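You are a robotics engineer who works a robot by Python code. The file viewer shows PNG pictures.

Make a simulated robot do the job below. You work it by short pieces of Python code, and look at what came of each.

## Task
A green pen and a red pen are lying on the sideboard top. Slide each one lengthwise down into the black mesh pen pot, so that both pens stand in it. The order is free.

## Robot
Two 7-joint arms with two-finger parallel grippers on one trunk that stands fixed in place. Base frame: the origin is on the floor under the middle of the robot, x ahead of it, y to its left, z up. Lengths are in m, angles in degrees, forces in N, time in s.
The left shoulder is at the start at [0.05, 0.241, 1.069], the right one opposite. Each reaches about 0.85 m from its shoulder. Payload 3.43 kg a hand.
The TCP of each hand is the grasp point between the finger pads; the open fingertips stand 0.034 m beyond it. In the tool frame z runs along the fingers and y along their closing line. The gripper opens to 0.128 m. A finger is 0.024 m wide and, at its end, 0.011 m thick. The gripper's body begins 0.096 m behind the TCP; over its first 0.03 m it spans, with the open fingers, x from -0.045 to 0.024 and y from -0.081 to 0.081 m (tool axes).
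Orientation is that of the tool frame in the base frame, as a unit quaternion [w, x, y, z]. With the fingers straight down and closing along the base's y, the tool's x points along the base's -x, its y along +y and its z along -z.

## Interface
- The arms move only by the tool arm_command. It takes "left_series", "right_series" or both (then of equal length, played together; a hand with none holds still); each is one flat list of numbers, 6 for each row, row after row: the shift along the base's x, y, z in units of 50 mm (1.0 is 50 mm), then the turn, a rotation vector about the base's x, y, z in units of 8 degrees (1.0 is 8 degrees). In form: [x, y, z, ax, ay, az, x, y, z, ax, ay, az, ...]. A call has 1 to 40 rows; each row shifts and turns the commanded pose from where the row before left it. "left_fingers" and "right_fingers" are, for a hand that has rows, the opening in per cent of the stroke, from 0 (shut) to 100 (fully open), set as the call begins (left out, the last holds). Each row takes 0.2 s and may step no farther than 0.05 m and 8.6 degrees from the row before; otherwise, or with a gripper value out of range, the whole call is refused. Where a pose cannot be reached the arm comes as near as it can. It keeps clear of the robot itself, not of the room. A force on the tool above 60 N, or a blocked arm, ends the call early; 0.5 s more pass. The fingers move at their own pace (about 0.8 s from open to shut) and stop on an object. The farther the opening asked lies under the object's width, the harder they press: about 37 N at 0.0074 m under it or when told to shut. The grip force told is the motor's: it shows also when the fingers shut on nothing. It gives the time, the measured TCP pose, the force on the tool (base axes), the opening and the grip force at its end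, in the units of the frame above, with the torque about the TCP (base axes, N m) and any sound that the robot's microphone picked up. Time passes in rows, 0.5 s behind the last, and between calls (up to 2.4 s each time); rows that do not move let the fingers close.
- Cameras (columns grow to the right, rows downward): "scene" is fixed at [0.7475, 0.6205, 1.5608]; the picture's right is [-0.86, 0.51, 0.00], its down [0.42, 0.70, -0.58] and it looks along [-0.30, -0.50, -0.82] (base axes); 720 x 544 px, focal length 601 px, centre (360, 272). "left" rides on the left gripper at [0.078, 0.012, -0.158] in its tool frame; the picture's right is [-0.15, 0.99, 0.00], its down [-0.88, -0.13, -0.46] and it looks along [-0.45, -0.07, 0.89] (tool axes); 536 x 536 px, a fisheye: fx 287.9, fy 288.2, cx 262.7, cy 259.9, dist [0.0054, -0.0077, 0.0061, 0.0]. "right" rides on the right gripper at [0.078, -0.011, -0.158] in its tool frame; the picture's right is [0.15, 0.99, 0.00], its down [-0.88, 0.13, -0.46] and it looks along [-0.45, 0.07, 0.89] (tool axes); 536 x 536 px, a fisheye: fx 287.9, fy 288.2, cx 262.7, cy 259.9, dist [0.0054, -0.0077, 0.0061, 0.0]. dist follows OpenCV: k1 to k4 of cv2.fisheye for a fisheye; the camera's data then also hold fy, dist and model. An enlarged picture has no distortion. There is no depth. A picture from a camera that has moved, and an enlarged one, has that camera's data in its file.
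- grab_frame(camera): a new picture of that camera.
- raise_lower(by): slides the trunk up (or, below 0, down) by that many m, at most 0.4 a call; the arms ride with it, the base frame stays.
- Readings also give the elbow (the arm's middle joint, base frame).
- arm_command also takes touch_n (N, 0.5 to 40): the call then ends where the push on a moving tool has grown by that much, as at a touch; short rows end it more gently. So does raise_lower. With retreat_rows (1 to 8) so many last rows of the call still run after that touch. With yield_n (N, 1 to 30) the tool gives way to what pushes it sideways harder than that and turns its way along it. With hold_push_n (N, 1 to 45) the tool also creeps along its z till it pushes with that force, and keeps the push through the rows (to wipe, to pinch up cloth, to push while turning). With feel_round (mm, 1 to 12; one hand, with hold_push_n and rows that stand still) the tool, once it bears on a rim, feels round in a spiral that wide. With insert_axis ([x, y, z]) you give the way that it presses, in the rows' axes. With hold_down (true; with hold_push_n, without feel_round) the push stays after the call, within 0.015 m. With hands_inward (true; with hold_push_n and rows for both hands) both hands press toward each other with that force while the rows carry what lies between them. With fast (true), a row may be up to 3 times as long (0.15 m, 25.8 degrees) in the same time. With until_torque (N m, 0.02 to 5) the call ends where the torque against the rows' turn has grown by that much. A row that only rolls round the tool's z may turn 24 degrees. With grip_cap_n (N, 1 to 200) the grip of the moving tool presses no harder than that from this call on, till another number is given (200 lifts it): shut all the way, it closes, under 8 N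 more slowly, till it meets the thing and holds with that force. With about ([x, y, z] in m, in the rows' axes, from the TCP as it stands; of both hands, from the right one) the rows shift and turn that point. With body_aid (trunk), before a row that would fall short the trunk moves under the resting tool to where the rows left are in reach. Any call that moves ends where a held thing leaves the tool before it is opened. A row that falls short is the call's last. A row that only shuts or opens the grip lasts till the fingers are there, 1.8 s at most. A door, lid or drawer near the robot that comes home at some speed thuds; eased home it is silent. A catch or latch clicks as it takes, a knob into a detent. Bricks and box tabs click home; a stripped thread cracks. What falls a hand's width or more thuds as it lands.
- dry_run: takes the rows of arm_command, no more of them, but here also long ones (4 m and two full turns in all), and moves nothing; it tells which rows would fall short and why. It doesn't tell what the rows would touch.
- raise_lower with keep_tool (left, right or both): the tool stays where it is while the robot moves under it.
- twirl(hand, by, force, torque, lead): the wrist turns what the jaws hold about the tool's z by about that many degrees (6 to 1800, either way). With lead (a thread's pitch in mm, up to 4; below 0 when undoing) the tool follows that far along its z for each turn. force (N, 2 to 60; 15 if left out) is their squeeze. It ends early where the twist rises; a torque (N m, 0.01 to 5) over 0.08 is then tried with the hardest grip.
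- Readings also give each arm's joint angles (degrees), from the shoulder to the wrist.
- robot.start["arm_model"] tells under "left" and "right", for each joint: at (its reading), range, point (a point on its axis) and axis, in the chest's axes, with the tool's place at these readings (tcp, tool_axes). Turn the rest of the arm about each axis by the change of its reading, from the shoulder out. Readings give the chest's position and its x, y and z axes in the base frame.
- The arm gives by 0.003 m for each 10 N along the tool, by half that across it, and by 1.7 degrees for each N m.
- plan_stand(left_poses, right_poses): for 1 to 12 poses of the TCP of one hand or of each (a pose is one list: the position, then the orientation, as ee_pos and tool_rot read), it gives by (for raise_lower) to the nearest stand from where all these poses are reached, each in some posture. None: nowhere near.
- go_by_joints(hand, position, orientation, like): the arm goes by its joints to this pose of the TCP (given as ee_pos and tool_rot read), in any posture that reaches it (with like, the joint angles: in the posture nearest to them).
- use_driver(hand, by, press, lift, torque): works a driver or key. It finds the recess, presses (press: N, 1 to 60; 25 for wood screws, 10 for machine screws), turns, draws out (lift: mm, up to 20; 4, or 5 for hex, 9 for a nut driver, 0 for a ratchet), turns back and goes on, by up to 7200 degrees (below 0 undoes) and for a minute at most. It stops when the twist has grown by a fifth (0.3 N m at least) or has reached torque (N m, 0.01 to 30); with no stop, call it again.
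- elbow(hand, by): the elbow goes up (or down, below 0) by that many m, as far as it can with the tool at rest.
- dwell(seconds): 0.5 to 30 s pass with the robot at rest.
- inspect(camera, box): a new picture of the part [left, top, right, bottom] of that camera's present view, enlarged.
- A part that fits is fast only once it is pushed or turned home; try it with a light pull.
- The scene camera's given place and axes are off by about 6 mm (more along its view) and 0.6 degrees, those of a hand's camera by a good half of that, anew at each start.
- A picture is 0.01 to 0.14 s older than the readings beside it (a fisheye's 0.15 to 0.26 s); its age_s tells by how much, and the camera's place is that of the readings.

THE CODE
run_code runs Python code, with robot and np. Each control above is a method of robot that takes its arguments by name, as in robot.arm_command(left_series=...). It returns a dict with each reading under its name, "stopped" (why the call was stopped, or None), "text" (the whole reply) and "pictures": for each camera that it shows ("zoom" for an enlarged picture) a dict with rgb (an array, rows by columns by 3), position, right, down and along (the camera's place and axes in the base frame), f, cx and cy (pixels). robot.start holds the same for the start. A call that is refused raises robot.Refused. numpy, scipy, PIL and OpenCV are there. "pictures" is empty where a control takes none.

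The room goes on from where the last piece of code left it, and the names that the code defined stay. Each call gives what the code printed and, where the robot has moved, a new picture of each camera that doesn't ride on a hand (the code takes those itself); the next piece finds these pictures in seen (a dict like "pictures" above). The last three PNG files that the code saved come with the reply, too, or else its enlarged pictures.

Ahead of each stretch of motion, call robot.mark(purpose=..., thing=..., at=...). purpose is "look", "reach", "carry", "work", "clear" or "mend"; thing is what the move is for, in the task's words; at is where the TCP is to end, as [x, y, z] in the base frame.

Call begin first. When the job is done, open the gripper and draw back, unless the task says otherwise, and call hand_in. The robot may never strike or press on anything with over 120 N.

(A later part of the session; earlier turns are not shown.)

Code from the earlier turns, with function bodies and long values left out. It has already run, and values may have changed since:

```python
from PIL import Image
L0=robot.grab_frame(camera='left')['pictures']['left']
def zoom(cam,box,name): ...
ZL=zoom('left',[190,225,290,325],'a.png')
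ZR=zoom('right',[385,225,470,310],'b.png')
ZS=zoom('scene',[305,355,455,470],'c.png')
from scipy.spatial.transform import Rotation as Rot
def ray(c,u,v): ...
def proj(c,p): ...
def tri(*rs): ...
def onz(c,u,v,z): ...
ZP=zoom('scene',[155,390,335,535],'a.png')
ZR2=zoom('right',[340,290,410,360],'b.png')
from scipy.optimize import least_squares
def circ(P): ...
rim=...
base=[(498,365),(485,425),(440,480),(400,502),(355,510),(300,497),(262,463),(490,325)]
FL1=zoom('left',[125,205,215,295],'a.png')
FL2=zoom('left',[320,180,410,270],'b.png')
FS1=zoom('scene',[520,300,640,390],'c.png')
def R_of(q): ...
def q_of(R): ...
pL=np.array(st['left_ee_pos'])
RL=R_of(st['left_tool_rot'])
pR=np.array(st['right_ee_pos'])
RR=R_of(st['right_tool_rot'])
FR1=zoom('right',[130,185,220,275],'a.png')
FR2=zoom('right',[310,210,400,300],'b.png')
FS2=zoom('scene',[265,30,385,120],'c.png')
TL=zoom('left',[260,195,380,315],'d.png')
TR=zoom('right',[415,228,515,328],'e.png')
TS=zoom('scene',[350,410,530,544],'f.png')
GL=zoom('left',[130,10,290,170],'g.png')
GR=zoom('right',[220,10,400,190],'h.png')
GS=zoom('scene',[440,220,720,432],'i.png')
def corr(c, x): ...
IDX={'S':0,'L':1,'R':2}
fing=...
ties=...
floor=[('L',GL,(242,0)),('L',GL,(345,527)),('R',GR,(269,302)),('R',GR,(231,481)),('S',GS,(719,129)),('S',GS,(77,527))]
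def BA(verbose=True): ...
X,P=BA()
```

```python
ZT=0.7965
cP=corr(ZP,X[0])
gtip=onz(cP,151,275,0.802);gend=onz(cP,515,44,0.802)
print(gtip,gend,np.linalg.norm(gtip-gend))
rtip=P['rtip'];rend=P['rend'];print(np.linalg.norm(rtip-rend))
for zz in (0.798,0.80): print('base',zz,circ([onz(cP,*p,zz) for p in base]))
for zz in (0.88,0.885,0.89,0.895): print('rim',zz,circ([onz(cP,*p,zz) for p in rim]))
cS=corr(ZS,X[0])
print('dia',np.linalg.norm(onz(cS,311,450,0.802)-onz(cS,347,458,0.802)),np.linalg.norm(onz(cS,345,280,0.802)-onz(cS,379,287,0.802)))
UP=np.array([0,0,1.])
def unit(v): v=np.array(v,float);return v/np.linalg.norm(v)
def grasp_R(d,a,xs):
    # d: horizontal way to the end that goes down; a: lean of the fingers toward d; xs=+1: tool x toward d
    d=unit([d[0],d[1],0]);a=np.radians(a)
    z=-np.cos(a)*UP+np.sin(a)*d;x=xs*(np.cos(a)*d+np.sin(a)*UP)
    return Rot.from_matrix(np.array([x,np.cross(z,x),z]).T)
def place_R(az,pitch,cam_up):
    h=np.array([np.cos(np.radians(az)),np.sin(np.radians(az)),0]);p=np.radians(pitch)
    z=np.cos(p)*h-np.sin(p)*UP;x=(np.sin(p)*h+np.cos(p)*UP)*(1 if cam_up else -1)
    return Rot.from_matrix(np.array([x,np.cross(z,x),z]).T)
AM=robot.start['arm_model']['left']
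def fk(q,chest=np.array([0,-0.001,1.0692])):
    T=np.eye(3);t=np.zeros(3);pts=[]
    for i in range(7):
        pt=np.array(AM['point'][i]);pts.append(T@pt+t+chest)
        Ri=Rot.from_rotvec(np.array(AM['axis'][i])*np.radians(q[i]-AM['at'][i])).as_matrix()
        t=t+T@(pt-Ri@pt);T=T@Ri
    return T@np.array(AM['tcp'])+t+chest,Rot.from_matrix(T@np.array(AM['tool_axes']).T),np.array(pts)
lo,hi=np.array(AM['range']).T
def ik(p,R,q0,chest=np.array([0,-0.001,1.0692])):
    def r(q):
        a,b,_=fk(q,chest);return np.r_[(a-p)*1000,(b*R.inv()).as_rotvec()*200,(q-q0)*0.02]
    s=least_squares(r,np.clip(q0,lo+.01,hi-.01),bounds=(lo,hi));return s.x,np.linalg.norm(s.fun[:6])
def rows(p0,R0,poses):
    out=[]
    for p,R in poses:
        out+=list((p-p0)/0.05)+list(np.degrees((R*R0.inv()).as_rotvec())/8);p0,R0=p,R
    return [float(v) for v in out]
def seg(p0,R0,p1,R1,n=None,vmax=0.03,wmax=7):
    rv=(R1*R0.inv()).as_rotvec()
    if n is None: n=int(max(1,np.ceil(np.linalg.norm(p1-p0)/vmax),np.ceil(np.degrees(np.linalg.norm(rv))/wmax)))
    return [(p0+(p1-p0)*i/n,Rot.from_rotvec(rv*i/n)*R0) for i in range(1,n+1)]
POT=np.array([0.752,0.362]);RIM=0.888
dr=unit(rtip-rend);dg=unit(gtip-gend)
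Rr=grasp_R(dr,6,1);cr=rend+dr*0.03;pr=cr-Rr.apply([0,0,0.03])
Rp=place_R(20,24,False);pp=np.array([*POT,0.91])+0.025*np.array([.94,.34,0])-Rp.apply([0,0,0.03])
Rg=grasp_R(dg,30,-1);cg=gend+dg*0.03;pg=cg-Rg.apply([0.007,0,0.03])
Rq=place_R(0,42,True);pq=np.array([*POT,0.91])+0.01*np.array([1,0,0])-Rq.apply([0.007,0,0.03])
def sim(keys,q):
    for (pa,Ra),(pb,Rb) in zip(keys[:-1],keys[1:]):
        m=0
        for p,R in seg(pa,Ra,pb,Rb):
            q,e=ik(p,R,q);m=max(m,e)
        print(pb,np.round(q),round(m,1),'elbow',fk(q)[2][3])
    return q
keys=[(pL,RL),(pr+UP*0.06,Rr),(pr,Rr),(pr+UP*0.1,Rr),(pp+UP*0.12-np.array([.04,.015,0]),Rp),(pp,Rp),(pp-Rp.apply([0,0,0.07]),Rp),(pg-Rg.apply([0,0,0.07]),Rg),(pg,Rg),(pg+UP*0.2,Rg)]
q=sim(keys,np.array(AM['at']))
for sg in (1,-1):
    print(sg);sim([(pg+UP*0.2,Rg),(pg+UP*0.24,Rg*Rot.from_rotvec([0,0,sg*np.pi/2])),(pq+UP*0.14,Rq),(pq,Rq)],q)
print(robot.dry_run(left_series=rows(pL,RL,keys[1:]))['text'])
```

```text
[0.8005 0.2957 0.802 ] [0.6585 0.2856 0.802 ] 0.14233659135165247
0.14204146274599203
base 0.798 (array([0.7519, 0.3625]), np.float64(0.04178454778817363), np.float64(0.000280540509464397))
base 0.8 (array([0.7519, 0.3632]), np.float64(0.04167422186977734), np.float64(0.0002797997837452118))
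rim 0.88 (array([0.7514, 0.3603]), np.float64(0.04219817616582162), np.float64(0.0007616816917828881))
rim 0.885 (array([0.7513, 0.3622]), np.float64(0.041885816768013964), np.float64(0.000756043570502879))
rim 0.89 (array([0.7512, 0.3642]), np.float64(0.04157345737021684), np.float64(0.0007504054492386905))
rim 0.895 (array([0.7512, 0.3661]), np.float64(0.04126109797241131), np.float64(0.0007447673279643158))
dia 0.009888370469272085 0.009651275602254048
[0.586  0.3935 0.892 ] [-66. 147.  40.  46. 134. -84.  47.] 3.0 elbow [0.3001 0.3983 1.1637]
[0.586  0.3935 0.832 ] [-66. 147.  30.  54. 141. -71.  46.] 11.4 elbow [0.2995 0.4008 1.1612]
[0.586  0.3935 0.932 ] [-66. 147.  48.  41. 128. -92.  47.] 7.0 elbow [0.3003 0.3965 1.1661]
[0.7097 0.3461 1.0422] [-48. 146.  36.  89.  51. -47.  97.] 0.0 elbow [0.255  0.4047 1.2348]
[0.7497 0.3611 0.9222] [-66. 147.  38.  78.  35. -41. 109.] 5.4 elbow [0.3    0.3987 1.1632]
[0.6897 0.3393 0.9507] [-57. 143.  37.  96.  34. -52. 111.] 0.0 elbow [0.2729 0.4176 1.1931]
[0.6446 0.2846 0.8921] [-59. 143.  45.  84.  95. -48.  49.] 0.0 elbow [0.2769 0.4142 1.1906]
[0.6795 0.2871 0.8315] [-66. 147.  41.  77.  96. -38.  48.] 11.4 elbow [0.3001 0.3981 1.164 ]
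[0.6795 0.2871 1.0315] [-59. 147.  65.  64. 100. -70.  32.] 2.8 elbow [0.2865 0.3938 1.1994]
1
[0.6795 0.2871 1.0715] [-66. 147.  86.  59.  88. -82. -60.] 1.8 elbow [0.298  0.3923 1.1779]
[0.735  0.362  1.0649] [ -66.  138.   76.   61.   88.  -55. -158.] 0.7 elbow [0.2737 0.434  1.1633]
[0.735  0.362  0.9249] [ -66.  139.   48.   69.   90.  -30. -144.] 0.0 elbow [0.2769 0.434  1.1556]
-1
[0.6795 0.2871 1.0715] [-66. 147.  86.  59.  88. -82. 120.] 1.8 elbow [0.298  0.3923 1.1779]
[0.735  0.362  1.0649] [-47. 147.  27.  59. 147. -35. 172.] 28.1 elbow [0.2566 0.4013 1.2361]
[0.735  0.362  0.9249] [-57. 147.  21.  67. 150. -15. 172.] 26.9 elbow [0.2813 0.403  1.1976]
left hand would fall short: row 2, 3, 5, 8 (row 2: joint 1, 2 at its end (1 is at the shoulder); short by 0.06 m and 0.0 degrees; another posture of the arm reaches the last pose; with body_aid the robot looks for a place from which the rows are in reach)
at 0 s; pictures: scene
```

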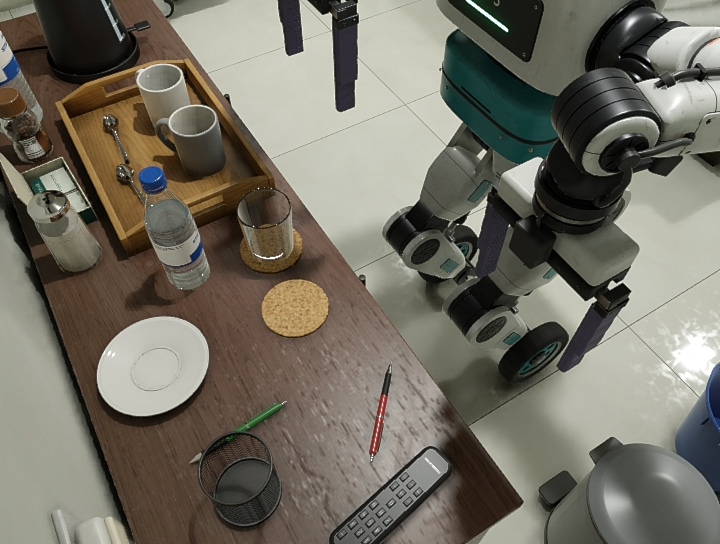

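```python
q0=np.array(AM['at'])
rng=np.random.default_rng(0)
pre=pr+UP*0.10
sols=[]
for i in range(120):
    q,e=ik(pre,Rr,rng.uniform(lo,hi))
    if e<0.5:
        ts=np.linspace(0,1,21);F=[fk(q0+(q-q0)*t) for t in ts]
        Pp=np.array([f[0] for f in F]);u=unit(pre-pL)
        dev=np.linalg.norm(np.cross(Pp-pL,u),axis=1).max()
        sols.append((dev,Pp[:,2].min(),q,fk(q)[2][3]))
sols.sort(key=lambda s:s[0])
for s in sols[:45]: print(round(s[0],3),round(s[1],3),np.round(s[2]),s[3])
def sim2(keys,q,dz):
    ch=np.array([0,-0.001,1.0692+dz])
    for (pa,Ra),(pb,Rb) in zip(keys[:-1],keys[1:]):
        m=0
        for p,R in seg(pa,Ra,pb,Rb):
            q,e=ik(p,R,q,ch);m=max(m,e)
        print(pb,np.round(q),round(m,1),'elbow',fk(q,ch)[2][3])
    return q
full=keys+[(pg+UP*0.24,Rg*Rot.from_rotvec([0,0,np.pi/2])),(pq+UP*0.14,Rq),(pq,Rq)]
for dz in (-0.1,):
    print(dz);sim2([(pL+UP*dz,RL)]+full[1:],q0,dz)
print(robot.plan_stand(left_poses=[list(map(float,p))+q_of(R) for p,R in full[1:]])['text'])
```

```text
0.19 0.803 [ 109.   35. -116.   40.  116.  -96.   49.] [0.3029 0.4029 1.1469]
0.19 0.804 [ 109.   35. -115.   40.  115.  -97.   49.] [0.3031 0.4034 1.1455]
0.191 0.794 [ 112.   33. -126.   40.  124.  -94.   48.] [0.3027 0.3974 1.1581]
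0.192 0.818 [ 103.   36.  -98.   40.  102. -101.   51.] [0.3051 0.4085 1.1246]
0.192 0.818 [ 103.   36.  -98.   40.  101. -102.   51.] [0.3052 0.4085 1.1241]
0.193 0.819 [ 102.   37.  -96.   40.  100. -102.   51.] [0.3055 0.4088 1.1217]
0.195 0.825 [  99.   37.  -88.   40.   94. -104.   51.] [0.3072 0.409  1.1119]
0.201 0.833 [  94.   36.  -74.   40.   82. -109.   51.] [0.311  0.4067 1.0946]
0.214 0.843 [  87.   33.  -51.   40.   63. -115.   49.] [0.3189 0.3956 1.0689]
0.214 0.843 [  87.   33.  -51.   40.   63. -115.   49.] [0.3189 0.3956 1.0689]
0.214 0.843 [  87.   33.  -51.   40.   63. -115.   49.] [0.319  0.3956 1.0689]
0.214 0.843 [  87.   33.  -51.   40.   63. -115.   49.] [0.319  0.3956 1.0689]
0.214 0.843 [  87.   33.  -51.   40.   63. -115.   49.] [0.319  0.3956 1.0689]
0.214 0.843 [  87.   33.  -51.   40.   63. -115.   49.] [0.319  0.3956 1.0689]
0.214 0.843 [  87.   33.  -51.   40.   63. -115.   49.] [0.319  0.3956 1.0689]
0.214 0.843 [  87.   33.  -51.   40.   63. -115.   49.] [0.319  0.3955 1.0689]
0.214 0.843 [  87.   33.  -51.   40.   63. -115.   49.] [0.319  0.3955 1.0689]
0.214 0.843 [  87.   33.  -51.   40.   63. -115.   49.] [0.319  0.3955 1.069 ]
0.214 0.843 [  87.   33.  -51.   40.   63. -115.   49.] [0.319  0.3955 1.069 ]
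0.214 0.843 [  87.   33.  -51.   40.   63. -115.   49.] [0.319  0.3955 1.0689]
0.214 0.843 [  87.   33.  -51.   40.   63. -115.   49.] [0.319  0.3955 1.0689]
0.214 0.843 [  87.   33.  -51.   40.   63. -115.   49.] [0.319  0.3955 1.0689]
0.337 0.867 [ 117.   29. -147.   40.  -38.   89. -137.] [0.3043 0.3795 1.1805]
0.337 0.867 [ 117.   29. -147.   40.  -38.   89. -137.] [0.3044 0.3795 1.1805]
0.337 0.868 [ 117.   29. -147.   40.  -38.   89. -137.] [0.3043 0.3799 1.1801]
0.34 0.872 [ 116.   30. -143.   40.  -41.   90. -136.] [0.3038 0.3833 1.1768]
0.342 0.875 [ 116.   30. -140.   40.  -44.   90. -135.] [0.3035 0.3863 1.1734]
0.355 0.889 [ 111.   34. -124.   40.  -58.   94. -132.] [0.3028 0.3988 1.1553]
0.369 0.901 [ 106.   36. -106.   40.  -72.   99. -130.] [0.3041 0.4067 1.1341]
0.372 0.902 [ 105.   36. -103.   40.  -74.  100. -129.] [0.3045 0.4073 1.1308]
0.372 0.902 [ 104.   36. -103.   40.  -75.  100. -129.] [0.3046 0.4073 1.1303]
0.375 0.829 [  89.    0.   59.   40.  -63. -115.   12.] [0.36   0.2589 1.0766]
0.375 0.829 [  89.    0.   59.   40.  -63. -115.   12.] [0.36   0.2589 1.0766]
0.375 0.829 [  89.    0.   58.   40.  -63. -115.   12.] [0.36   0.259  1.0766]
0.375 0.829 [  89.    0.   59.   40.  -63. -115.   12.] [0.36   0.259  1.0766]
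0.375 0.829 [  89.    0.   59.   40.  -63. -115.   12.] [0.3599 0.2591 1.0766]
0.376 0.904 [ 103.   36.  -98.   40.  -78.  101. -129.] [0.3053 0.4082 1.1246]
0.376 0.904 [ 103.   36.  -98.   40.  -78.  101. -129.] [0.3054 0.4082 1.1243]
0.378 0.905 [ 102.   36.  -97.   40.  -80.  102. -129.] [0.3056 0.4085 1.1224]
0.378 0.906 [ 102.   37.  -96.   40.  -80.  102. -129.] [0.3056 0.4087 1.1216]
0.383 0.908 [ 100.   37.  -90.   40.  -85.  104. -129.] [0.307  0.4088 1.114 ]
0.394 0.911 [  95.   36.  -76.   40.  -95.  108. -129.] [0.3103 0.4073 1.0979]
0.401 0.819 [  94.   -2.   71.   40.  -76. -111.   10.] [0.3594 0.2505 1.0947]
0.403 0.912 [  91.   35.  -63.   40. -106.  111. -130.] [0.3145 0.4025 1.0826]
0.411 0.913 [  88.   33.  -54.   40. -115.  114. -131.] [0.318  0.3972 1.0717]
-0.1
[0.586  0.3935 0.892 ] [ -66.  147.   64.   36.  116. -102.   48.] 5.2 elbow [0.3    0.3939 1.071 ]
[0.586  0.3935 0.832 ] [-66. 147.  48.  41. 128. -92.  47.] 2.4 elbow [0.3003 0.3965 1.0661]
[0.586  0.3935 0.932 ] [ -66.  147.   77.   34.  106. -108.   49.] 11.6 elbow [0.299  0.3927 1.075 ]
[0.7097 0.3461 1.0422] [-63. 137.  79.  81.  51. -66.  65.] 6.4 elbow [0.2642 0.4382 1.076 ]
[0.7497 0.3611 0.9222] [-66. 141.  59.  77.  45. -50.  83.] 0.0 elbow [0.2828 0.4239 1.0616]
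[0.6897 0.3393 0.9507] [-59. 135.  60.  94.  44. -61.  86.] 0.0 elbow [0.2513 0.449  1.0804]
[0.6446 0.2846 0.8921] [-61. 139.  68.  79.  92. -69.  42.] 0.0 elbow [0.2692 0.4302 1.0803]
[0.6795 0.2871 0.8315] [-66. 144.  60.  72.  94. -58.  40.] 0.0 elbow [0.2923 0.4085 1.0663]
[0.6795 0.2871 1.0315] [-63. 147.  90.  57.  87. -85.  28.] 16.8 elbow [0.2904 0.3923 1.0939]
[0.6795 0.2871 1.0715] [-59. 147.  90.  56.  88. -85. -63.] 28.7 elbow [0.2825 0.3923 1.1081]
[0.735  0.362  1.0649] [ -64.  147.   91.   43.   86.  -69. -169.] 27.3 elbow [0.2923 0.3936 1.0885]
[0.735  0.362  0.9249] [ -66.  137.   69.   65.   89.  -48. -155.] 0.0 elbow [0.2701 0.44   1.0591]
by: None
at 0 s; pictures: scene
```

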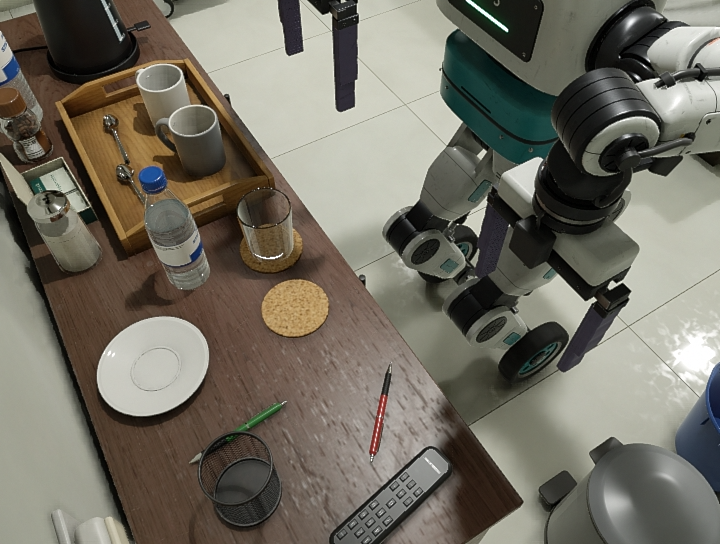

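```python
for p,R in full[1:]:
    print(p,robot.plan_stand(left_poses=[list(map(float,p))+q_of(R)])['text'],'|',robot.dry_run(left_series=rows(pL,RL,[(p,R)]))['text'])
sim2([(pre,Rr)]+full[1:],np.array([100,37,-90,40,95,-104,51.]),0)
```

```text
[0.586  0.3935 0.892 ] by: 0.1 | every row is in reach
[0.586  0.3935 0.832 ] by: 0.0 | left hand would fall short: row 1 (row 1: joint 1, 2 at its end (1 is at the shoulder); short by 0.017 m and 3.0 degrees; another posture of the arm reaches the last pose; with body_aid the robot looks for a place from which the rows are in reach)
[0.586  0.3935 0.932 ] by: 0.1 | every row is in reach
[0.7097 0.3461 1.0422] by: 0.0 | every row is in reach
[0.7497 0.3611 0.9222] by: 0.0 | left hand would fall short: row 1 (row 1: joint 1, 2 at its end (1 is at the shoulder); short by 0.005 m and 1.0 degrees; another posture of the arm reaches the last pose; with body_aid the robot looks for a place from which the rows are in reach)
[0.6897 0.3393 0.9507] by: 0.0 | every row is in reach
[0.6446 0.2846 0.8921] by: 0.0 | every row is in reach
[0.6795 0.2871 0.8315] by: 0.0 | left hand would fall short: row 1 (row 1: joint 1, 2 at its end (1 is at the shoulder); short by 0.015 m and 1.0 degrees; another posture of the arm reaches the last pose; with body_aid the robot looks for a place from which the rows are in reach)
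[0.6795 0.2871 1.0315] by: 0.1 | every row is in reach
[0.6795 0.2871 1.0715] by: 0.1 | left hand would fall short: row 1 (row 1: joint 1, 2 at its end (1 is at the shoulder); short by 0.006 m and 1.0 degrees; another posture of the arm reaches the last pose; with body_aid the robot looks for a place from which the rows are in reach)
[0.735  0.362  1.0649] by: 0.1 | left hand would fall short: row 1 (row 1: joint 2, 7 at its end (1 is at the shoulder); short by 0.022 m and 12.0 degrees; another posture of the arm reaches the last pose; with body_aid the robot looks for a place from which the rows are in reach)
[0.735  0.362  0.9249] by: 0.0 | left hand would fall short: row 1 (row 1: joint 2, 7 at its end (1 is at the shoulder); short by 0.022 m and 12.0 degrees; another posture of the arm reaches the last pose; with body_aid the robot looks for a place from which the rows are in reach)
[0.586  0.3935 0.892 ] [  96.   38.  -90.   43.   95. -100.   52.] 0.0 elbow [0.3039 0.4172 1.0956]
[0.586  0.3935 0.832 ] [ 90.  39. -91.  45.  95. -93.  53.] 0.0 elbow [0.3024 0.4212 1.0687]
[0.586  0.3935 0.932 ] [ 100.   37.  -90.   40.   95. -104.   51.] 0.0 elbow [0.3068 0.409  1.1143]
[0.7097 0.3461 1.0422] [104.  47. -98.  89.  37. -65.  75.] 0.0 elbow [0.2687 0.4547 1.1207]
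[0.7497 0.3611 0.9222] [  91.   43. -101.   77.   26.  -53.   85.] 0.0 elbow [0.291  0.4362 1.0697]
[0.6897 0.3393 0.9507] [  95.   50. -101.   96.   26.  -65.   87.] 0.0 elbow [0.2645 0.4644 1.0836]
[0.6446 0.2846 0.8921] [ 98.  45. -96.  84.  74. -68.  47.] 0.0 elbow [0.2797 0.4474 1.0973]
[0.6795 0.2871 0.8315] [ 91.  40. -98.  73.  73. -60.  44.] 0.0 elbow [0.3007 0.4236 1.0703]
[0.6795 0.2871 1.0315] [109.  35. -91.  64.  83. -80.  33.] 0.0 elbow [0.3008 0.403  1.1534]
[0.6795 0.2871 1.0715] [113.  32. -92.  58.  86. -83. -61.] 0.0 elbow [0.3012 0.3894 1.1745]
[0.735  0.362  1.0649] [ 109.   43.  -94.   61.   82.  -59. -159.] 0.0 elbow [0.2784 0.4362 1.146 ]
[0.735  0.362  0.9249] [  97.   47.  -99.   69.   73.  -44. -148.] 0.0 elbow [0.2736 0.4545 1.0923]
at 0 s; pictures: scene
```

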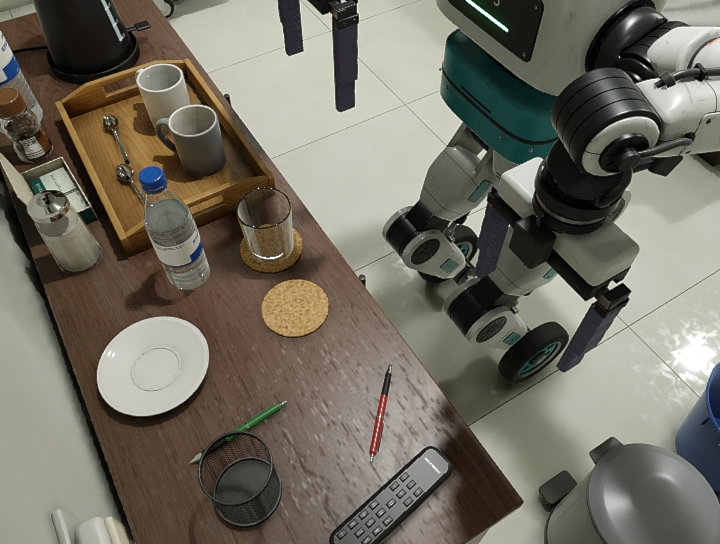

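```python
Rr=grasp_R(dr,5,1)
for tgt in ([0.575,0.392,0.95],[0.56,0.393,0.98],[0.52,0.40,1.0]):
  for seed in ([100,37,-90,40,95,-104,51.],[85,40,-65,50,75,-110,51.]):
    q,e=ik(np.array(tgt),Rr,np.array(seed))
    print(tgt,np.round(q),e)
    for t in (0.2,0.4,0.6,0.8):
        p,R,pts=fk(q0+(q-q0)*t);print('   ',p,R.apply([0,0,1]),pts[3])
```

```text
[0.575, 0.392, 0.95] [ 102.   40.  -89.   47.   95. -105.   55.] 0.003306165666840517
    [0.378  0.5285 0.9931] [ 0.1078 -0.1814 -0.9775] [0.0617 0.5384 1.1554]
    [0.3827 0.5495 0.9091] [ 0.1249 -0.3871 -0.9135] [0.0721 0.55   1.0687]
    [0.4389 0.4945 0.8492] [ 0.0318 -0.4984 -0.8664] [0.1437 0.532  1.0188]
    [0.5122 0.4242 0.8587] [-0.084  -0.399  -0.9131] [0.2352 0.4876 1.0376]
[0.575, 0.392, 0.95] [  92.   38.  -63.   47.   75. -114.   54.] 0.0016437913409560942
    [0.3819 0.5359 1.0055] [ 0.1258 -0.1217 -0.9846] [0.0645 0.5385 1.1546]
    [0.3817 0.5737 0.9289] [ 0.1492 -0.2857 -0.9466] [0.073  0.5499 1.0669]
    [0.4344 0.532  0.8656] [ 0.0724 -0.3993 -0.914 ] [0.141  0.5312 1.0102]
    [0.5107 0.4558 0.8684] [-0.0424 -0.3419 -0.9388] [0.2339 0.4848 1.0159]
[0.56, 0.393, 0.98] [ 105.   42.  -89.   50.   96. -109.   57.] 0.004556969658857243
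    [0.3754 0.5252 0.9981] [ 0.1032 -0.1753 -0.9791] [0.0605 0.5378 1.1577]
    [0.379  0.5452 0.9218] [ 0.1195 -0.3806 -0.917 ] [0.0698 0.5502 1.0731]
    [0.4339 0.4926 0.8701] [ 0.0291 -0.4915 -0.8704] [0.14   0.5343 1.0257]
    [0.5042 0.425  0.8863] [-0.0823 -0.3927 -0.916 ] [0.2292 0.493  1.0472]
[0.56, 0.393, 0.98] [  97.   41.  -70.   50.   82. -115.   57.] 0.004347296702839231
    [0.378  0.53   1.0067] [ 0.1135 -0.1331 -0.9846] [0.0628 0.5377 1.1574]
    [0.3776 0.5618 0.9357] [ 0.1337 -0.3086 -0.9418] [0.0705 0.5501 1.0724]
    [0.4295 0.5191 0.8816] [ 0.056  -0.4211 -0.9053] [0.1378 0.534  1.0196]
    [0.502  0.4477 0.893 ] [-0.0538 -0.3525 -0.9343] [0.2283 0.4916 1.0307]
[0.52, 0.4, 1.0] [ 108.   50.  -88.   63.   98. -112.   63.] 0.007994297331558969
    [0.3705 0.5145 1.006 ] [ 0.0861 -0.1487 -0.9851] [0.0587 0.5352 1.1661]
    [0.3679 0.5339 0.9447] [ 0.1009 -0.3373 -0.936 ] [0.0605 0.55   1.0884]
    [0.4132 0.4902 0.9036] [ 0.027  -0.4435 -0.8958] [0.1201 0.5416 1.0419]
    [0.4737 0.4308 0.92  ] [-0.0685 -0.3596 -0.9306] [0.2006 0.5116 1.0577]
[0.52, 0.4, 1.0] [ 103.   49.  -78.   63.   93. -115.   63.] 0.008158555458686595
    [0.3715 0.5156 1.0094] [ 0.0872 -0.1316 -0.9875] [0.0603 0.5351 1.1661]
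    [0.3669 0.5399 0.9506] [ 0.1023 -0.3066 -0.9463] [0.0613 0.55   1.0885]
    [0.4101 0.5011 0.9087] [ 0.0341 -0.4122 -0.9104] [0.1191 0.5416 1.0394]
    [0.4714 0.4409 0.9228] [-0.0593 -0.3413 -0.9381] [0.2003 0.5113 1.0494]
at 0 s; pictures: none, as the robot has not moved
```

```python
tgt=[0.578,0.390,0.93]
robot.mark(purpose='reach',thing='red pen',at=[float(v) for v in pr])
def show(r):
    print({k:r[k] for k in ('stopped','time','left_ee_pos','left_tool_rot','left_ft_force','left_wrist_torque','left_width','left_gripper_force','left_joint angles','chest position') if k in r})
try:
    r=robot.go_by_joints(hand='left',position=tgt,orientation=q_of(Rr),like=[100,39,-89,45,95,-104,53])
    print(r['text'])
    L1=robot.grab_frame(camera='left')['pictures']['left'];Image.fromarray(L1['rgb']).save('l.png')
except robot.Refused as e: print('refused',e)
```

```text
time: 4.5
left_ee_pos: [0.5768, 0.389, 0.9308]
left_tool_rot: [-0.04, -0.397, 0.917, -0.02]
left_ft_force: [-0.6, 0.2, -0.2]
left_wrist_torque: [-0.01, 0.01, -0.01]
left_width: 0.1282
left_gripper_force: 0.0
left_joint angles: [97.4, 39.9, -83.6, 47.5, 91.1, -104.8, 55.4]
left_elbow: [0.2997, 0.4246, 1.1056]
right_ee_pos: [0.4396, 0.0121, 1.0905]
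right_tool_rot: [0.0, 0.0, 1.0, 0.001]
right_ft_force: [-0.3, 0.0, 0.3]
right_wrist_torque: [0.0, -0.03, 0.0]
right_width: 0.1279
right_gripper_force: 0.1
right_joint angles: [112.7, 2.7, -72.3, 66.8, -74.8, 115.1, -108.9]
right_elbow: [0.3354, -0.2361, 1.1961]
trunk travel left (down, up): [-0.24, 0.161]
chest position: [0.0016, -0.0006, 1.0699]
chest axes: [[1.0, 0.0, 0.0], [0.0, 1.0, 0.0], [0.0, 0.0, 1.0]]
at 4 s; pictures: scene, l.png
```

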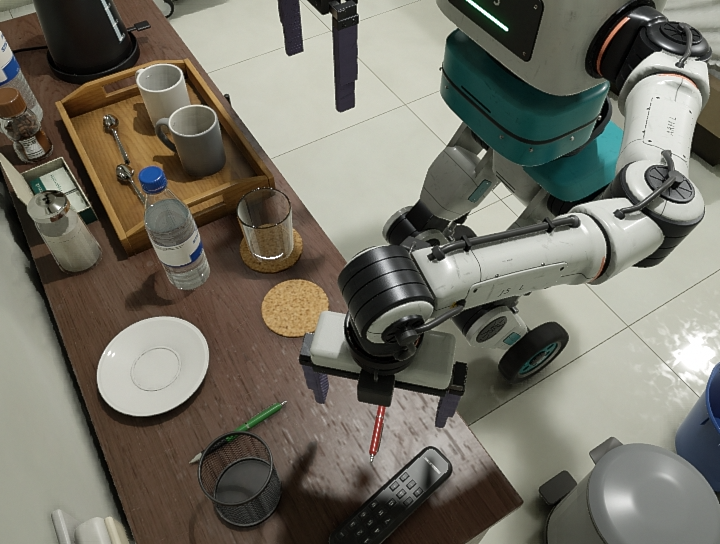

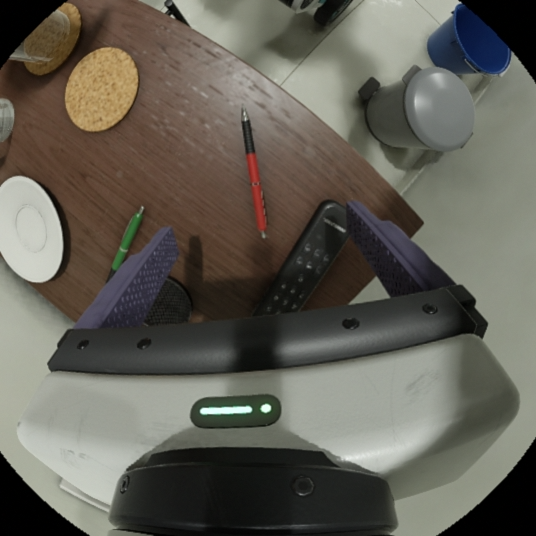

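```python
A1=zoom('left',[183,100,327,244],'a.png')
A2=zoom('left',[80,195,175,290],'b.png')
A3=zoom('left',[260,200,440,330],'c.png')
for n in P:
    print(n,[proj(corr(c,X[1]),P[n]).round(1) for c in (A1,A2,A3)])
print(proj(corr(A2,X[1]),gend))
```

```text
a.png {'position': array([0.5257, 0.3511, 1.0968]), 'right': array([-0.6211,  0.7835, -0.018 ]), 'down': array([0.7218, 0.5808, 0.3764]), 'along': array([ 0.3054,  0.2208, -0.9263]), 'f': 920.1, 'cx': 297.2, 'cy': 586.8, 'age_s': 0.191} (536, 536, 3)
b.png {'position': array([0.5257, 0.3511, 1.0968]), 'right': array([-0.6211,  0.7835, -0.018 ]), 'down': array([0.7218, 0.5808, 0.3764]), 'along': array([ 0.3054,  0.2208, -0.9263]), 'f': 1230.3, 'cx': 923.3, 'cy': 356.7, 'age_s': 0.191} (536, 536, 3)
c.png {'position': array([0.5257, 0.3511, 1.0968]), 'right': array([-0.6211,  0.7835, -0.018 ]), 'down': array([0.7218, 0.5808, 0.3764]), 'along': array([ 0.3054,  0.2208, -0.9263]), 'f': 731.3, 'cx': 6.7, 'cy': 252.0, 'age_s': 0.191} (536, 536, 3)
rtip [array([230.8,  26.4]), array([ 834.5, -392.7]), array([ -46.1, -193.4])]
rring [array([276.6, 333.2]), array([895.8,  17.6]), array([-9.6, 50.4])]
rend [array([304.3, 509.8]), array([932.9, 253.7]), array([ 12.4, 190.8])]
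gring [array([-184.8,  542. ]), array([278.8, 296.7]), array([-376.4,  216.4])]
k0 [array([421.2, 640.8]), array([1089.1,  428.9]), array([105.3, 294.9])]
kok [array([447.6, 601.4]), array([1124.5,  376.2]), array([126.3, 263.6])]
k2 [array([348.8, 750.6]), array([992.4, 575.8]), array([ 47.7, 382.2])]
corner [array([878.5, 447.2]), array([1700.5,  170. ]), array([468.7, 141. ])]
[380.6931 104.4994]
at 4 s; pictures: a.png, b.png, c.png
```

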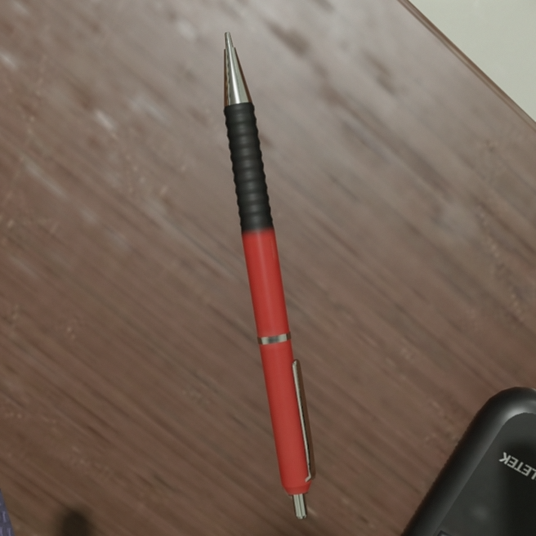

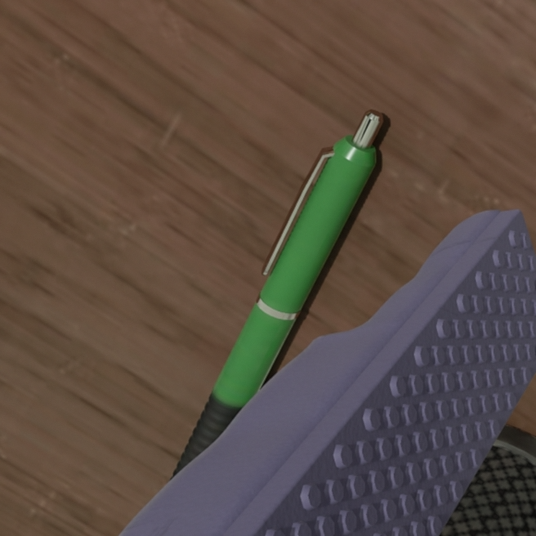

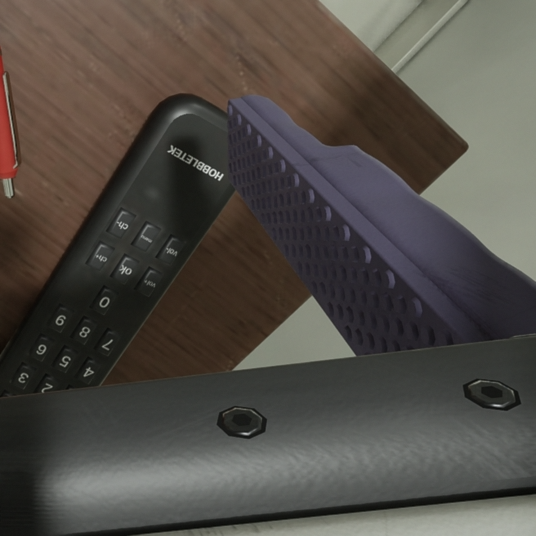

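```python
ties['rtip'].append(('L',A1,(227,33)));ties['rring'].append(('L',A1,(275,339)));ties['rend'].append(('L',A1,(301,517)))
ties['gring'].append(('L',A2,(277,310)))
ties['gend']=[('L',A2,(373,115)),('S',ZP,(515,44))]
ties['k0'].append(('L',A3,(104,301)));ties['kok'].append(('L',A3,(125,269)));ties['corner'].append(('L',A3,(468,147)))
X,P=BA()
cP=corr(ZP,X[0])
```

```text
cost 38.11520472168739 max 1.8716510476328039
[[ 0.0033 -0.0024  0.0042  0.0025  0.0004  0.0086]
 [ 0.0012  0.0054  0.0009 -0.0094  0.0063  0.0005]
 [-0.0019 -0.0028 -0.004  -0.0019  0.0035  0.0041]] [-0.0003  0.0006  0.0004  0.2508 -0.0055]
rtip [0.5088 0.3104 0.8024] [0.0006 0.0006 0.0016]
rring [0.5658 0.3714 0.8062] [0.0006 0.0005 0.0017]
rend [0.6062 0.4144 0.8031] [0.0006 0.0006 0.0017]
gring [0.72   0.2911 0.8047] [0.0008 0.0007 0.0018]
k0 [0.6143 0.4721 0.8165] [0.0006 0.0006 0.0017]
kok [0.5976 0.4691 0.8167] [0.0006 0.0006 0.0017]
k2 [0.6631 0.4806 0.8172] [0.0008 0.0009 0.0019]
corner [0.4717 0.5512 0.7963] [0.0007 0.0009 0.0018]
gend [0.6605 0.287  0.8045] [0.0008 0.001  0.0026]
at 4 s; pictures: none, as the robot has not moved
```

```python
def cur(r): return np.array(r['left_ee_pos']),R_of(r['left_tool_rot'])
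def ease(p0,R0,p1,R1,n):
    rv=(R1*R0.inv()).as_rotvec();out=[]
    for i in range(1,n+1):
        t=i/n;s=t*t*(3-2*t)
        out.append((p0+(p1-p0)*s,Rot.from_rotvec(rv*s)*R0))
    return out
rtip=P['rtip'];rend=P['rend'];dr=unit((rtip-rend)*[1,1,0])
Rr=grasp_R(dr,5,1);cr=rend+dr*0.028
pr=cr-Rr.apply([0,0,0.031]);print(pr)
p,R=cur(r)
robot.mark(purpose='reach',thing='red pen',at=[float(v) for v in pr])
t1=pr+UP*0.009
r=robot.arm_command(left_series=rows(p,R,ease(p,R,t1,Rr,8)),left_fingers=26)
show(r);print(t1,q_of(Rr))
B1=zoom('left',[175,130,345,300],'a.png')
```

```text
[0.5889 0.396  0.834 ]
{'stopped': None, 'time': 6.3, 'left_ee_pos': [0.5908, 0.3968, 0.8402], 'left_tool_rot': [-0.039, -0.396, 0.917, -0.016], 'left_ft_force': [-0.2, 0.1, 0.3], 'left_wrist_torque': [0.02, 0.0, 0.02], 'left_width': 0.0335, 'left_gripper_force': 0.0, 'left_joint angles': [88.0, 38.8, -83.0, 44.5, 88.5, -95.9, 52.6], 'chest position': [0.0017, -0.0006, 1.0699]}
[0.5889 0.396  0.843 ] [-0.040018050296749666, -0.3975018320770572, 0.9165640417020819, -0.01735530479634534]
a.png {'position': array([0.5366, 0.3577, 1.007 ]), 'right': array([-0.6218,  0.7831, -0.0104]), 'down': array([0.7216, 0.578 , 0.381 ]), 'along': array([ 0.3043,  0.2294, -0.9245]), 'f': 818.8, 'cx': 276.8, 'cy': 413.5, 'age_s': 0.185} (536, 536, 3)
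at 6 s; pictures: scene, a.png
```

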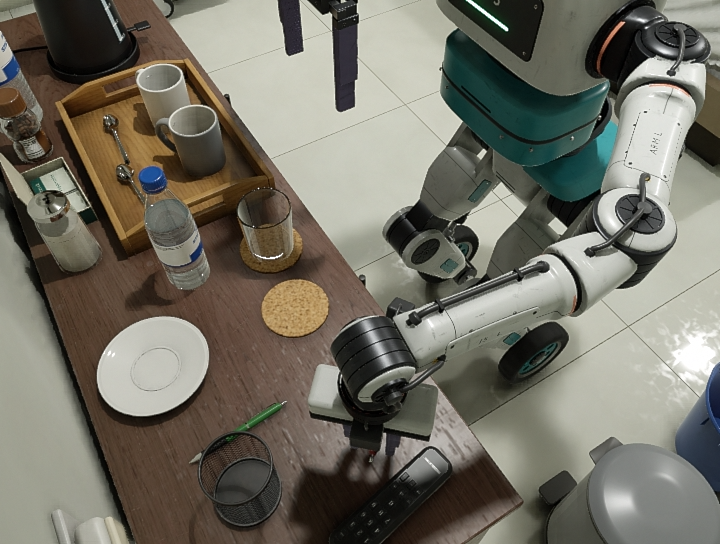

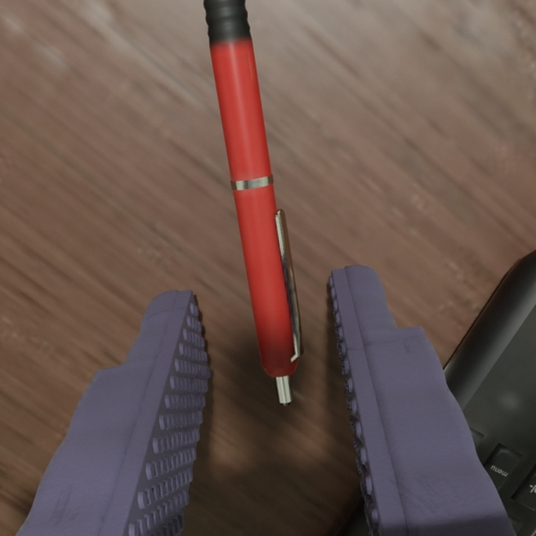

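```python
print([proj(corr(B1,X[1]),P[n]) for n in ('rring','rend')])
p,R=cur(r)
for sx in (1,-1):
    for sy in (-1,1): print(sx,sy,proj(corr(B1,X[1]),p+R.apply([sx*0.0117,sy*(0.0335/2+0.0004),0.0346])))
B2=zoom('left',[165,20,305,160],'b.png')
print(proj(corr(B2,X[1]),P['rtip']))
B3=zoom('left',[290,220,400,330],'c.png')
print([proj(corr(B3,X[1]),P[n]) for n in ('k0','kok')])
```

```text
[array([244.1599, 185.4643]), array([279.1205, 405.7222])]
1 -1 [186.6746 281.6199]
1 1 [322.7805 262.5148]
-1 -1 [203.7681 365.9929]
-1 1 [333.1644 348.673 ]
b.png {'position': array([0.5366, 0.3577, 1.007 ]), 'right': array([-0.6218,  0.7831, -0.0104]), 'down': array([0.7216, 0.578 , 0.381 ]), 'along': array([ 0.3043,  0.2294, -0.9245]), 'f': 672.5, 'cx': 361.0, 'cy': 779.4, 'age_s': 0.185} (536, 536, 3)
[280.729  248.7841]
c.png {'position': array([0.5366, 0.3577, 1.007 ]), 'right': array([-0.6218,  0.7831, -0.0104]), 'down': array([0.7216, 0.578 , 0.381 ]), 'along': array([ 0.3043,  0.2294, -0.9245]), 'f': 1239.3, 'cx': -118.0, 'cy': 194.6, 'age_s': 0.185} (536, 536, 3)
[array([105.0857, 425.7768]), array([156.4788, 355.4274])]
at 6 s; pictures: b.png, c.png
```

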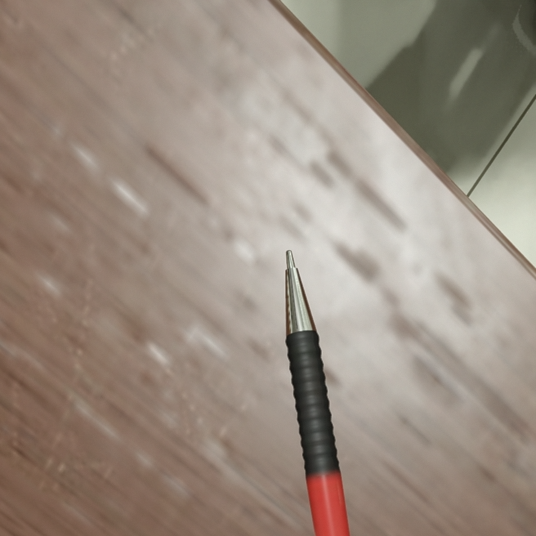

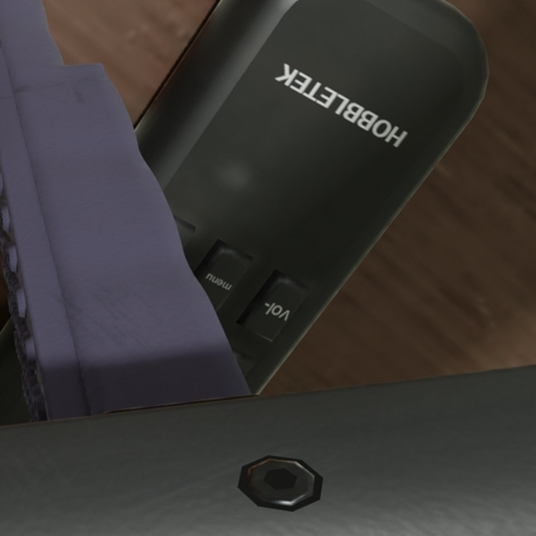

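```python
ties['rtip'].append(('L',B2,(289,251)));ties['rring'].append(('L',B1,(253,183)));ties['rend'].append(('L',B1,(286,403)))
fing+=[('L',B1,p,R,0.0335,1,-1,(193,291)),('L',B1,p,R,0.0335,1,1,(331,271))]
X,P=BA()
for n in ('rtip','rring','rend'):
    print(n,[(proj(corr(c,X[IDX[k]]),P[n])-uv).round(1) for k,c,uv in ties[n]], R.inv().apply(P[n]-p))
for k,c,pp_,R_,w,sx,sy,uv in fing:
    print(k,(proj(corr(c,X[IDX[k]]),pp_+R_.apply([sx*0.0117,sy*(w/2+0.0004),0.0344]))-uv).round(1))
print(R.inv().apply(B1['position']-p),RL.inv().apply(L0['position']-pL))
```

```text
cost 107.70978207360008 max 4.243810831772131
[[ 0.0029 -0.0027  0.0041  0.0025  0.0012  0.0082]
 [-0.0001  0.0051  0.0004 -0.0089  0.0096  0.0007]
 [-0.0019 -0.0023 -0.0042  0.0001  0.0036  0.0042]] [-0.0007  0.0003  0.0005  0.2516 -0.0052]
rtip [0.5083 0.3104 0.8023] [0.0005 0.0005 0.0015]
rring [0.5652 0.3714 0.8061] [0.0005 0.0005 0.0016]
rend [0.6056 0.4144 0.8029] [0.0005 0.0005 0.0016]
gring [0.7196 0.2908 0.8046] [0.0008 0.0006 0.0017]
k0 [0.614  0.4721 0.8163] [0.0006 0.0006 0.0017]
kok [0.5973 0.4691 0.8165] [0.0006 0.0006 0.0017]
k2 [0.6627 0.4805 0.8169] [0.0008 0.0008 0.0019]
corner [0.4712 0.5511 0.7964] [0.0006 0.0009 0.0018]
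gend [0.6602 0.2867 0.8045] [0.0008 0.001  0.0025]
rtip [array([-1.6,  0.6]), array([-0.6,  0.1]), array([-0.2,  1.3]), array([4.8, 0.2]), array([-3.7, -1. ])] [0.1158 0.0007 0.0478]
rring [array([0.6, 3.8]), array([-0.7, -3.3]), array([ 1.3, -0.4]), array([ 2.7, -0.2]), array([-4.3,  2.2])] [0.0331 0.0012 0.037 ]
rend [array([-1.6,  0.4]), array([-0.8,  0.3]), array([1.4, 1.2]), array([ 3.3, -1.5]), array([-3.3,  2.2])] [-0.026   0.0012  0.0353]
L [3.3 3.9]
L [5.5 4.7]
L [2.1 4.3]
L [3.4 3.7]
S [-7.3 -4.1]
S [-2.7  0.5]
S [-0.8 -0.7]
R [-0.   1.3]
R [-1.2  0.6]
R [ 0.4 -2.1]
R [ 0.1 -1.9]
S [2.4 2.5]
S [4.1 0.5]
S [3.1 0.7]
L [-3.5 -7.3]
L [-5.6 -6.3]
[ 0.0794  0.0129 -0.1607] [ 0.0812  0.0119 -0.1581]
at 6 s; pictures: none, as the robot has not moved
```

```python
def steps(ds):
    out=[]
    for d in ds: out+=[float(v)/0.05 for v in d]+[0.,0.,0.]
    return out
robot.mark(purpose='reach',thing='red pen',at=[0.589,0.396,0.834])
r=robot.arm_command(left_series=steps([[-0.0015,-0.001,-0.004]]+[[0,0,-0.0013]]*8+[[0,0,0.0012]]),touch_n=2.5,retreat_rows=1)
print(r['text'][:400]);show(r)
```

```text
time: 8.4
left_ee_pos: [0.5882, 0.3968, 0.8357]
left_tool_rot: [-0.038, -0.396, 0.917, -0.015]
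left_ft_force: [0.3, -1.4, -1.1]
left_wrist_torque: [0.0, -0.04, 0.0]
left_width: 0.0335
left_gripper_force: 0.0
left_joint angles: [87.2, 39.7, -82.8, 46.2, 88.4, -95.4, 53.4]
left_elbow: [0.3018, 0.4274, 1.0587]
right_ee_pos: [0.4395, 0.0121, 1.0907]
right_tool_rot: [0.0, 0.0, 1.0, 0.001]
right_ft_forc
{'stopped': None, 'time': 8.4, 'left_ee_pos': [0.5882, 0.3968, 0.8357], 'left_tool_rot': [-0.038, -0.396, 0.917, -0.015], 'left_ft_force': [0.3, -1.4, -1.1], 'left_wrist_torque': [0.0, -0.04, 0.0], 'left_width': 0.0335, 'left_gripper_force': 0.0, 'left_joint angles': [87.2, 39.7, -82.8, 46.2, 88.4, -95.4, 53.4], 'chest position': [0.0016, -0.0006, 1.0699]}
at 8 s; pictures: scene
```

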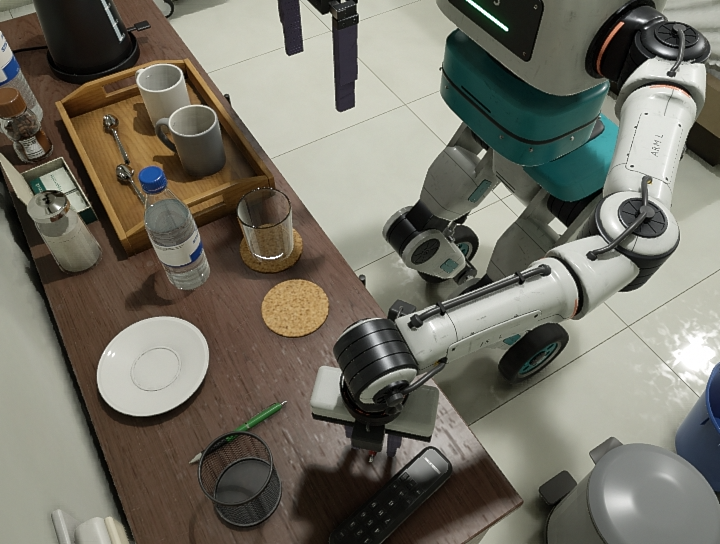

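```python
print(r['text'][400:]);print(r.keys())
C1=zoom('left',[215,180,305,270],'a.png')
```

```text
e: [0.7, -0.6, 0.2]
right_wrist_torque: [0.05, -0.01, 0.01]
right_width: 0.1279
right_gripper_force: 0.1
right_joint angles: [112.7, 2.7, -72.3, 66.8, -74.8, 115.1, -108.9]
right_elbow: [0.3354, -0.2361, 1.1961]
left joints allow a turn about the tool's z of: [220.0, -120.0]
a touch in row 6; it went on from row 10
trunk travel left (down, up): [-0.241, 0.16]
chest position: [0.0016, -0.0006, 1.0699]
chest axes: [[1.0, 0.0, 0.0001], [0.0, 1.0, 0.0], [-0.0001, 0.0, 1.0]]
dict_keys(['stopped', 'text', 'time', 'left_ee_pos', 'left_tool_rot', 'left_ft_force', 'left_wrist_torque', 'left_width', 'left_gripper_force', 'left_joint angles', 'left_elbow', 'right_ee_pos', 'right_tool_rot', 'right_ft_force', 'right_wrist_torque', 'right_width', 'right_gripper_force', 'right_joint angles', 'right_elbow', "left joints allow a turn about the tool's z of", 'a touch in row 6; it went on from row 10', 'trunk travel left (down, up)', 'chest position', 'chest axes', 'pictures'])
a.png {'position': array([0.534 , 0.3574, 1.0009]), 'right': array([-0.6216,  0.7833, -0.0077]), 'down': array([0.7222, 0.5768, 0.3816]), 'along': array([ 0.3034,  0.2317, -0.9243]), 'f': 1657.0, 'cx': 284.2, 'cy': 476.0, 'age_s': 0.185} (536, 536, 3)
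at 8 s; pictures: a.png
```

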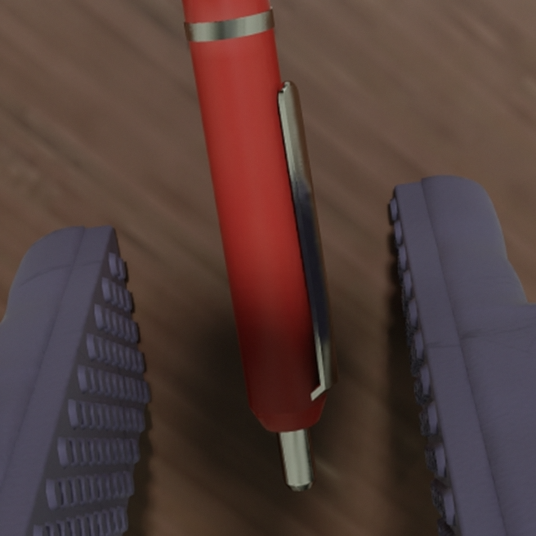

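```python
r=robot.arm_command(left_series=[0.]*6,left_fingers=0,grip_cap_n=20)
show(r)
C2=zoom('left',[215,180,305,270],'a.png')
C3=zoom('left',[150,60,360,270],'b.png')
cP=corr(ZP,X[0])
for zz in (0.80,0.802): print('base',zz,circ([onz(cP,*p,zz) for p in base]))
for zz in (0.885,0.89,0.895): print('rim',zz,circ([onz(cP,*p,zz) for p in rim]))
```

```text
{'stopped': None, 'time': 10.3, 'left_ee_pos': [0.5882, 0.3968, 0.8358], 'left_tool_rot': [-0.038, -0.396, 0.917, -0.015], 'left_ft_force': [0.0, -0.9, -0.7], 'left_wrist_torque': [0.0, 0.02, 0.03], 'left_width': 0.011, 'left_gripper_force': 18.0, 'left_joint angles': [87.2, 39.7, -82.8, 46.3, 88.4, -95.4, 53.4], 'chest position': [0.0016, -0.0006, 1.0699]}
a.png {'position': array([0.534 , 0.3574, 1.0011]), 'right': array([-0.6214,  0.7835, -0.0078]), 'down': array([0.7223, 0.5767, 0.3818]), 'along': array([ 0.3036,  0.2317, -0.9242]), 'f': 1657.0, 'cx': 284.2, 'cy': 476.0, 'age_s': 0.185} (536, 536, 3)
b.png {'position': array([0.534 , 0.3574, 1.0011]), 'right': array([-0.6214,  0.7835, -0.0078]), 'down': array([0.7223, 0.5767, 0.3818]), 'along': array([ 0.3036,  0.2317, -0.9242]), 'f': 579.0, 'cx': 289.8, 'cy': 514.1, 'age_s': 0.185} (536, 536, 3)
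base 0.8 (array([0.7535, 0.3638]), np.float64(0.041840305499560276), np.float64(0.00028945661217321533))
base 0.802 (array([0.7534, 0.3645]), np.float64(0.04173005777403402), np.float64(0.0002886939042487796))
rim 0.885 (array([0.7528, 0.3626]), np.float64(0.04203878653789042), np.float64(0.0007366252436360396))
rim 0.89 (array([0.7527, 0.3645]), np.float64(0.04172693696210274), np.float64(0.0007311608549390308))
rim 0.895 (array([0.7526, 0.3664]), np.float64(0.04141508738631356), np.float64(0.000725696466241009))
at 10 s; pictures: scene, a.png, b.png
```

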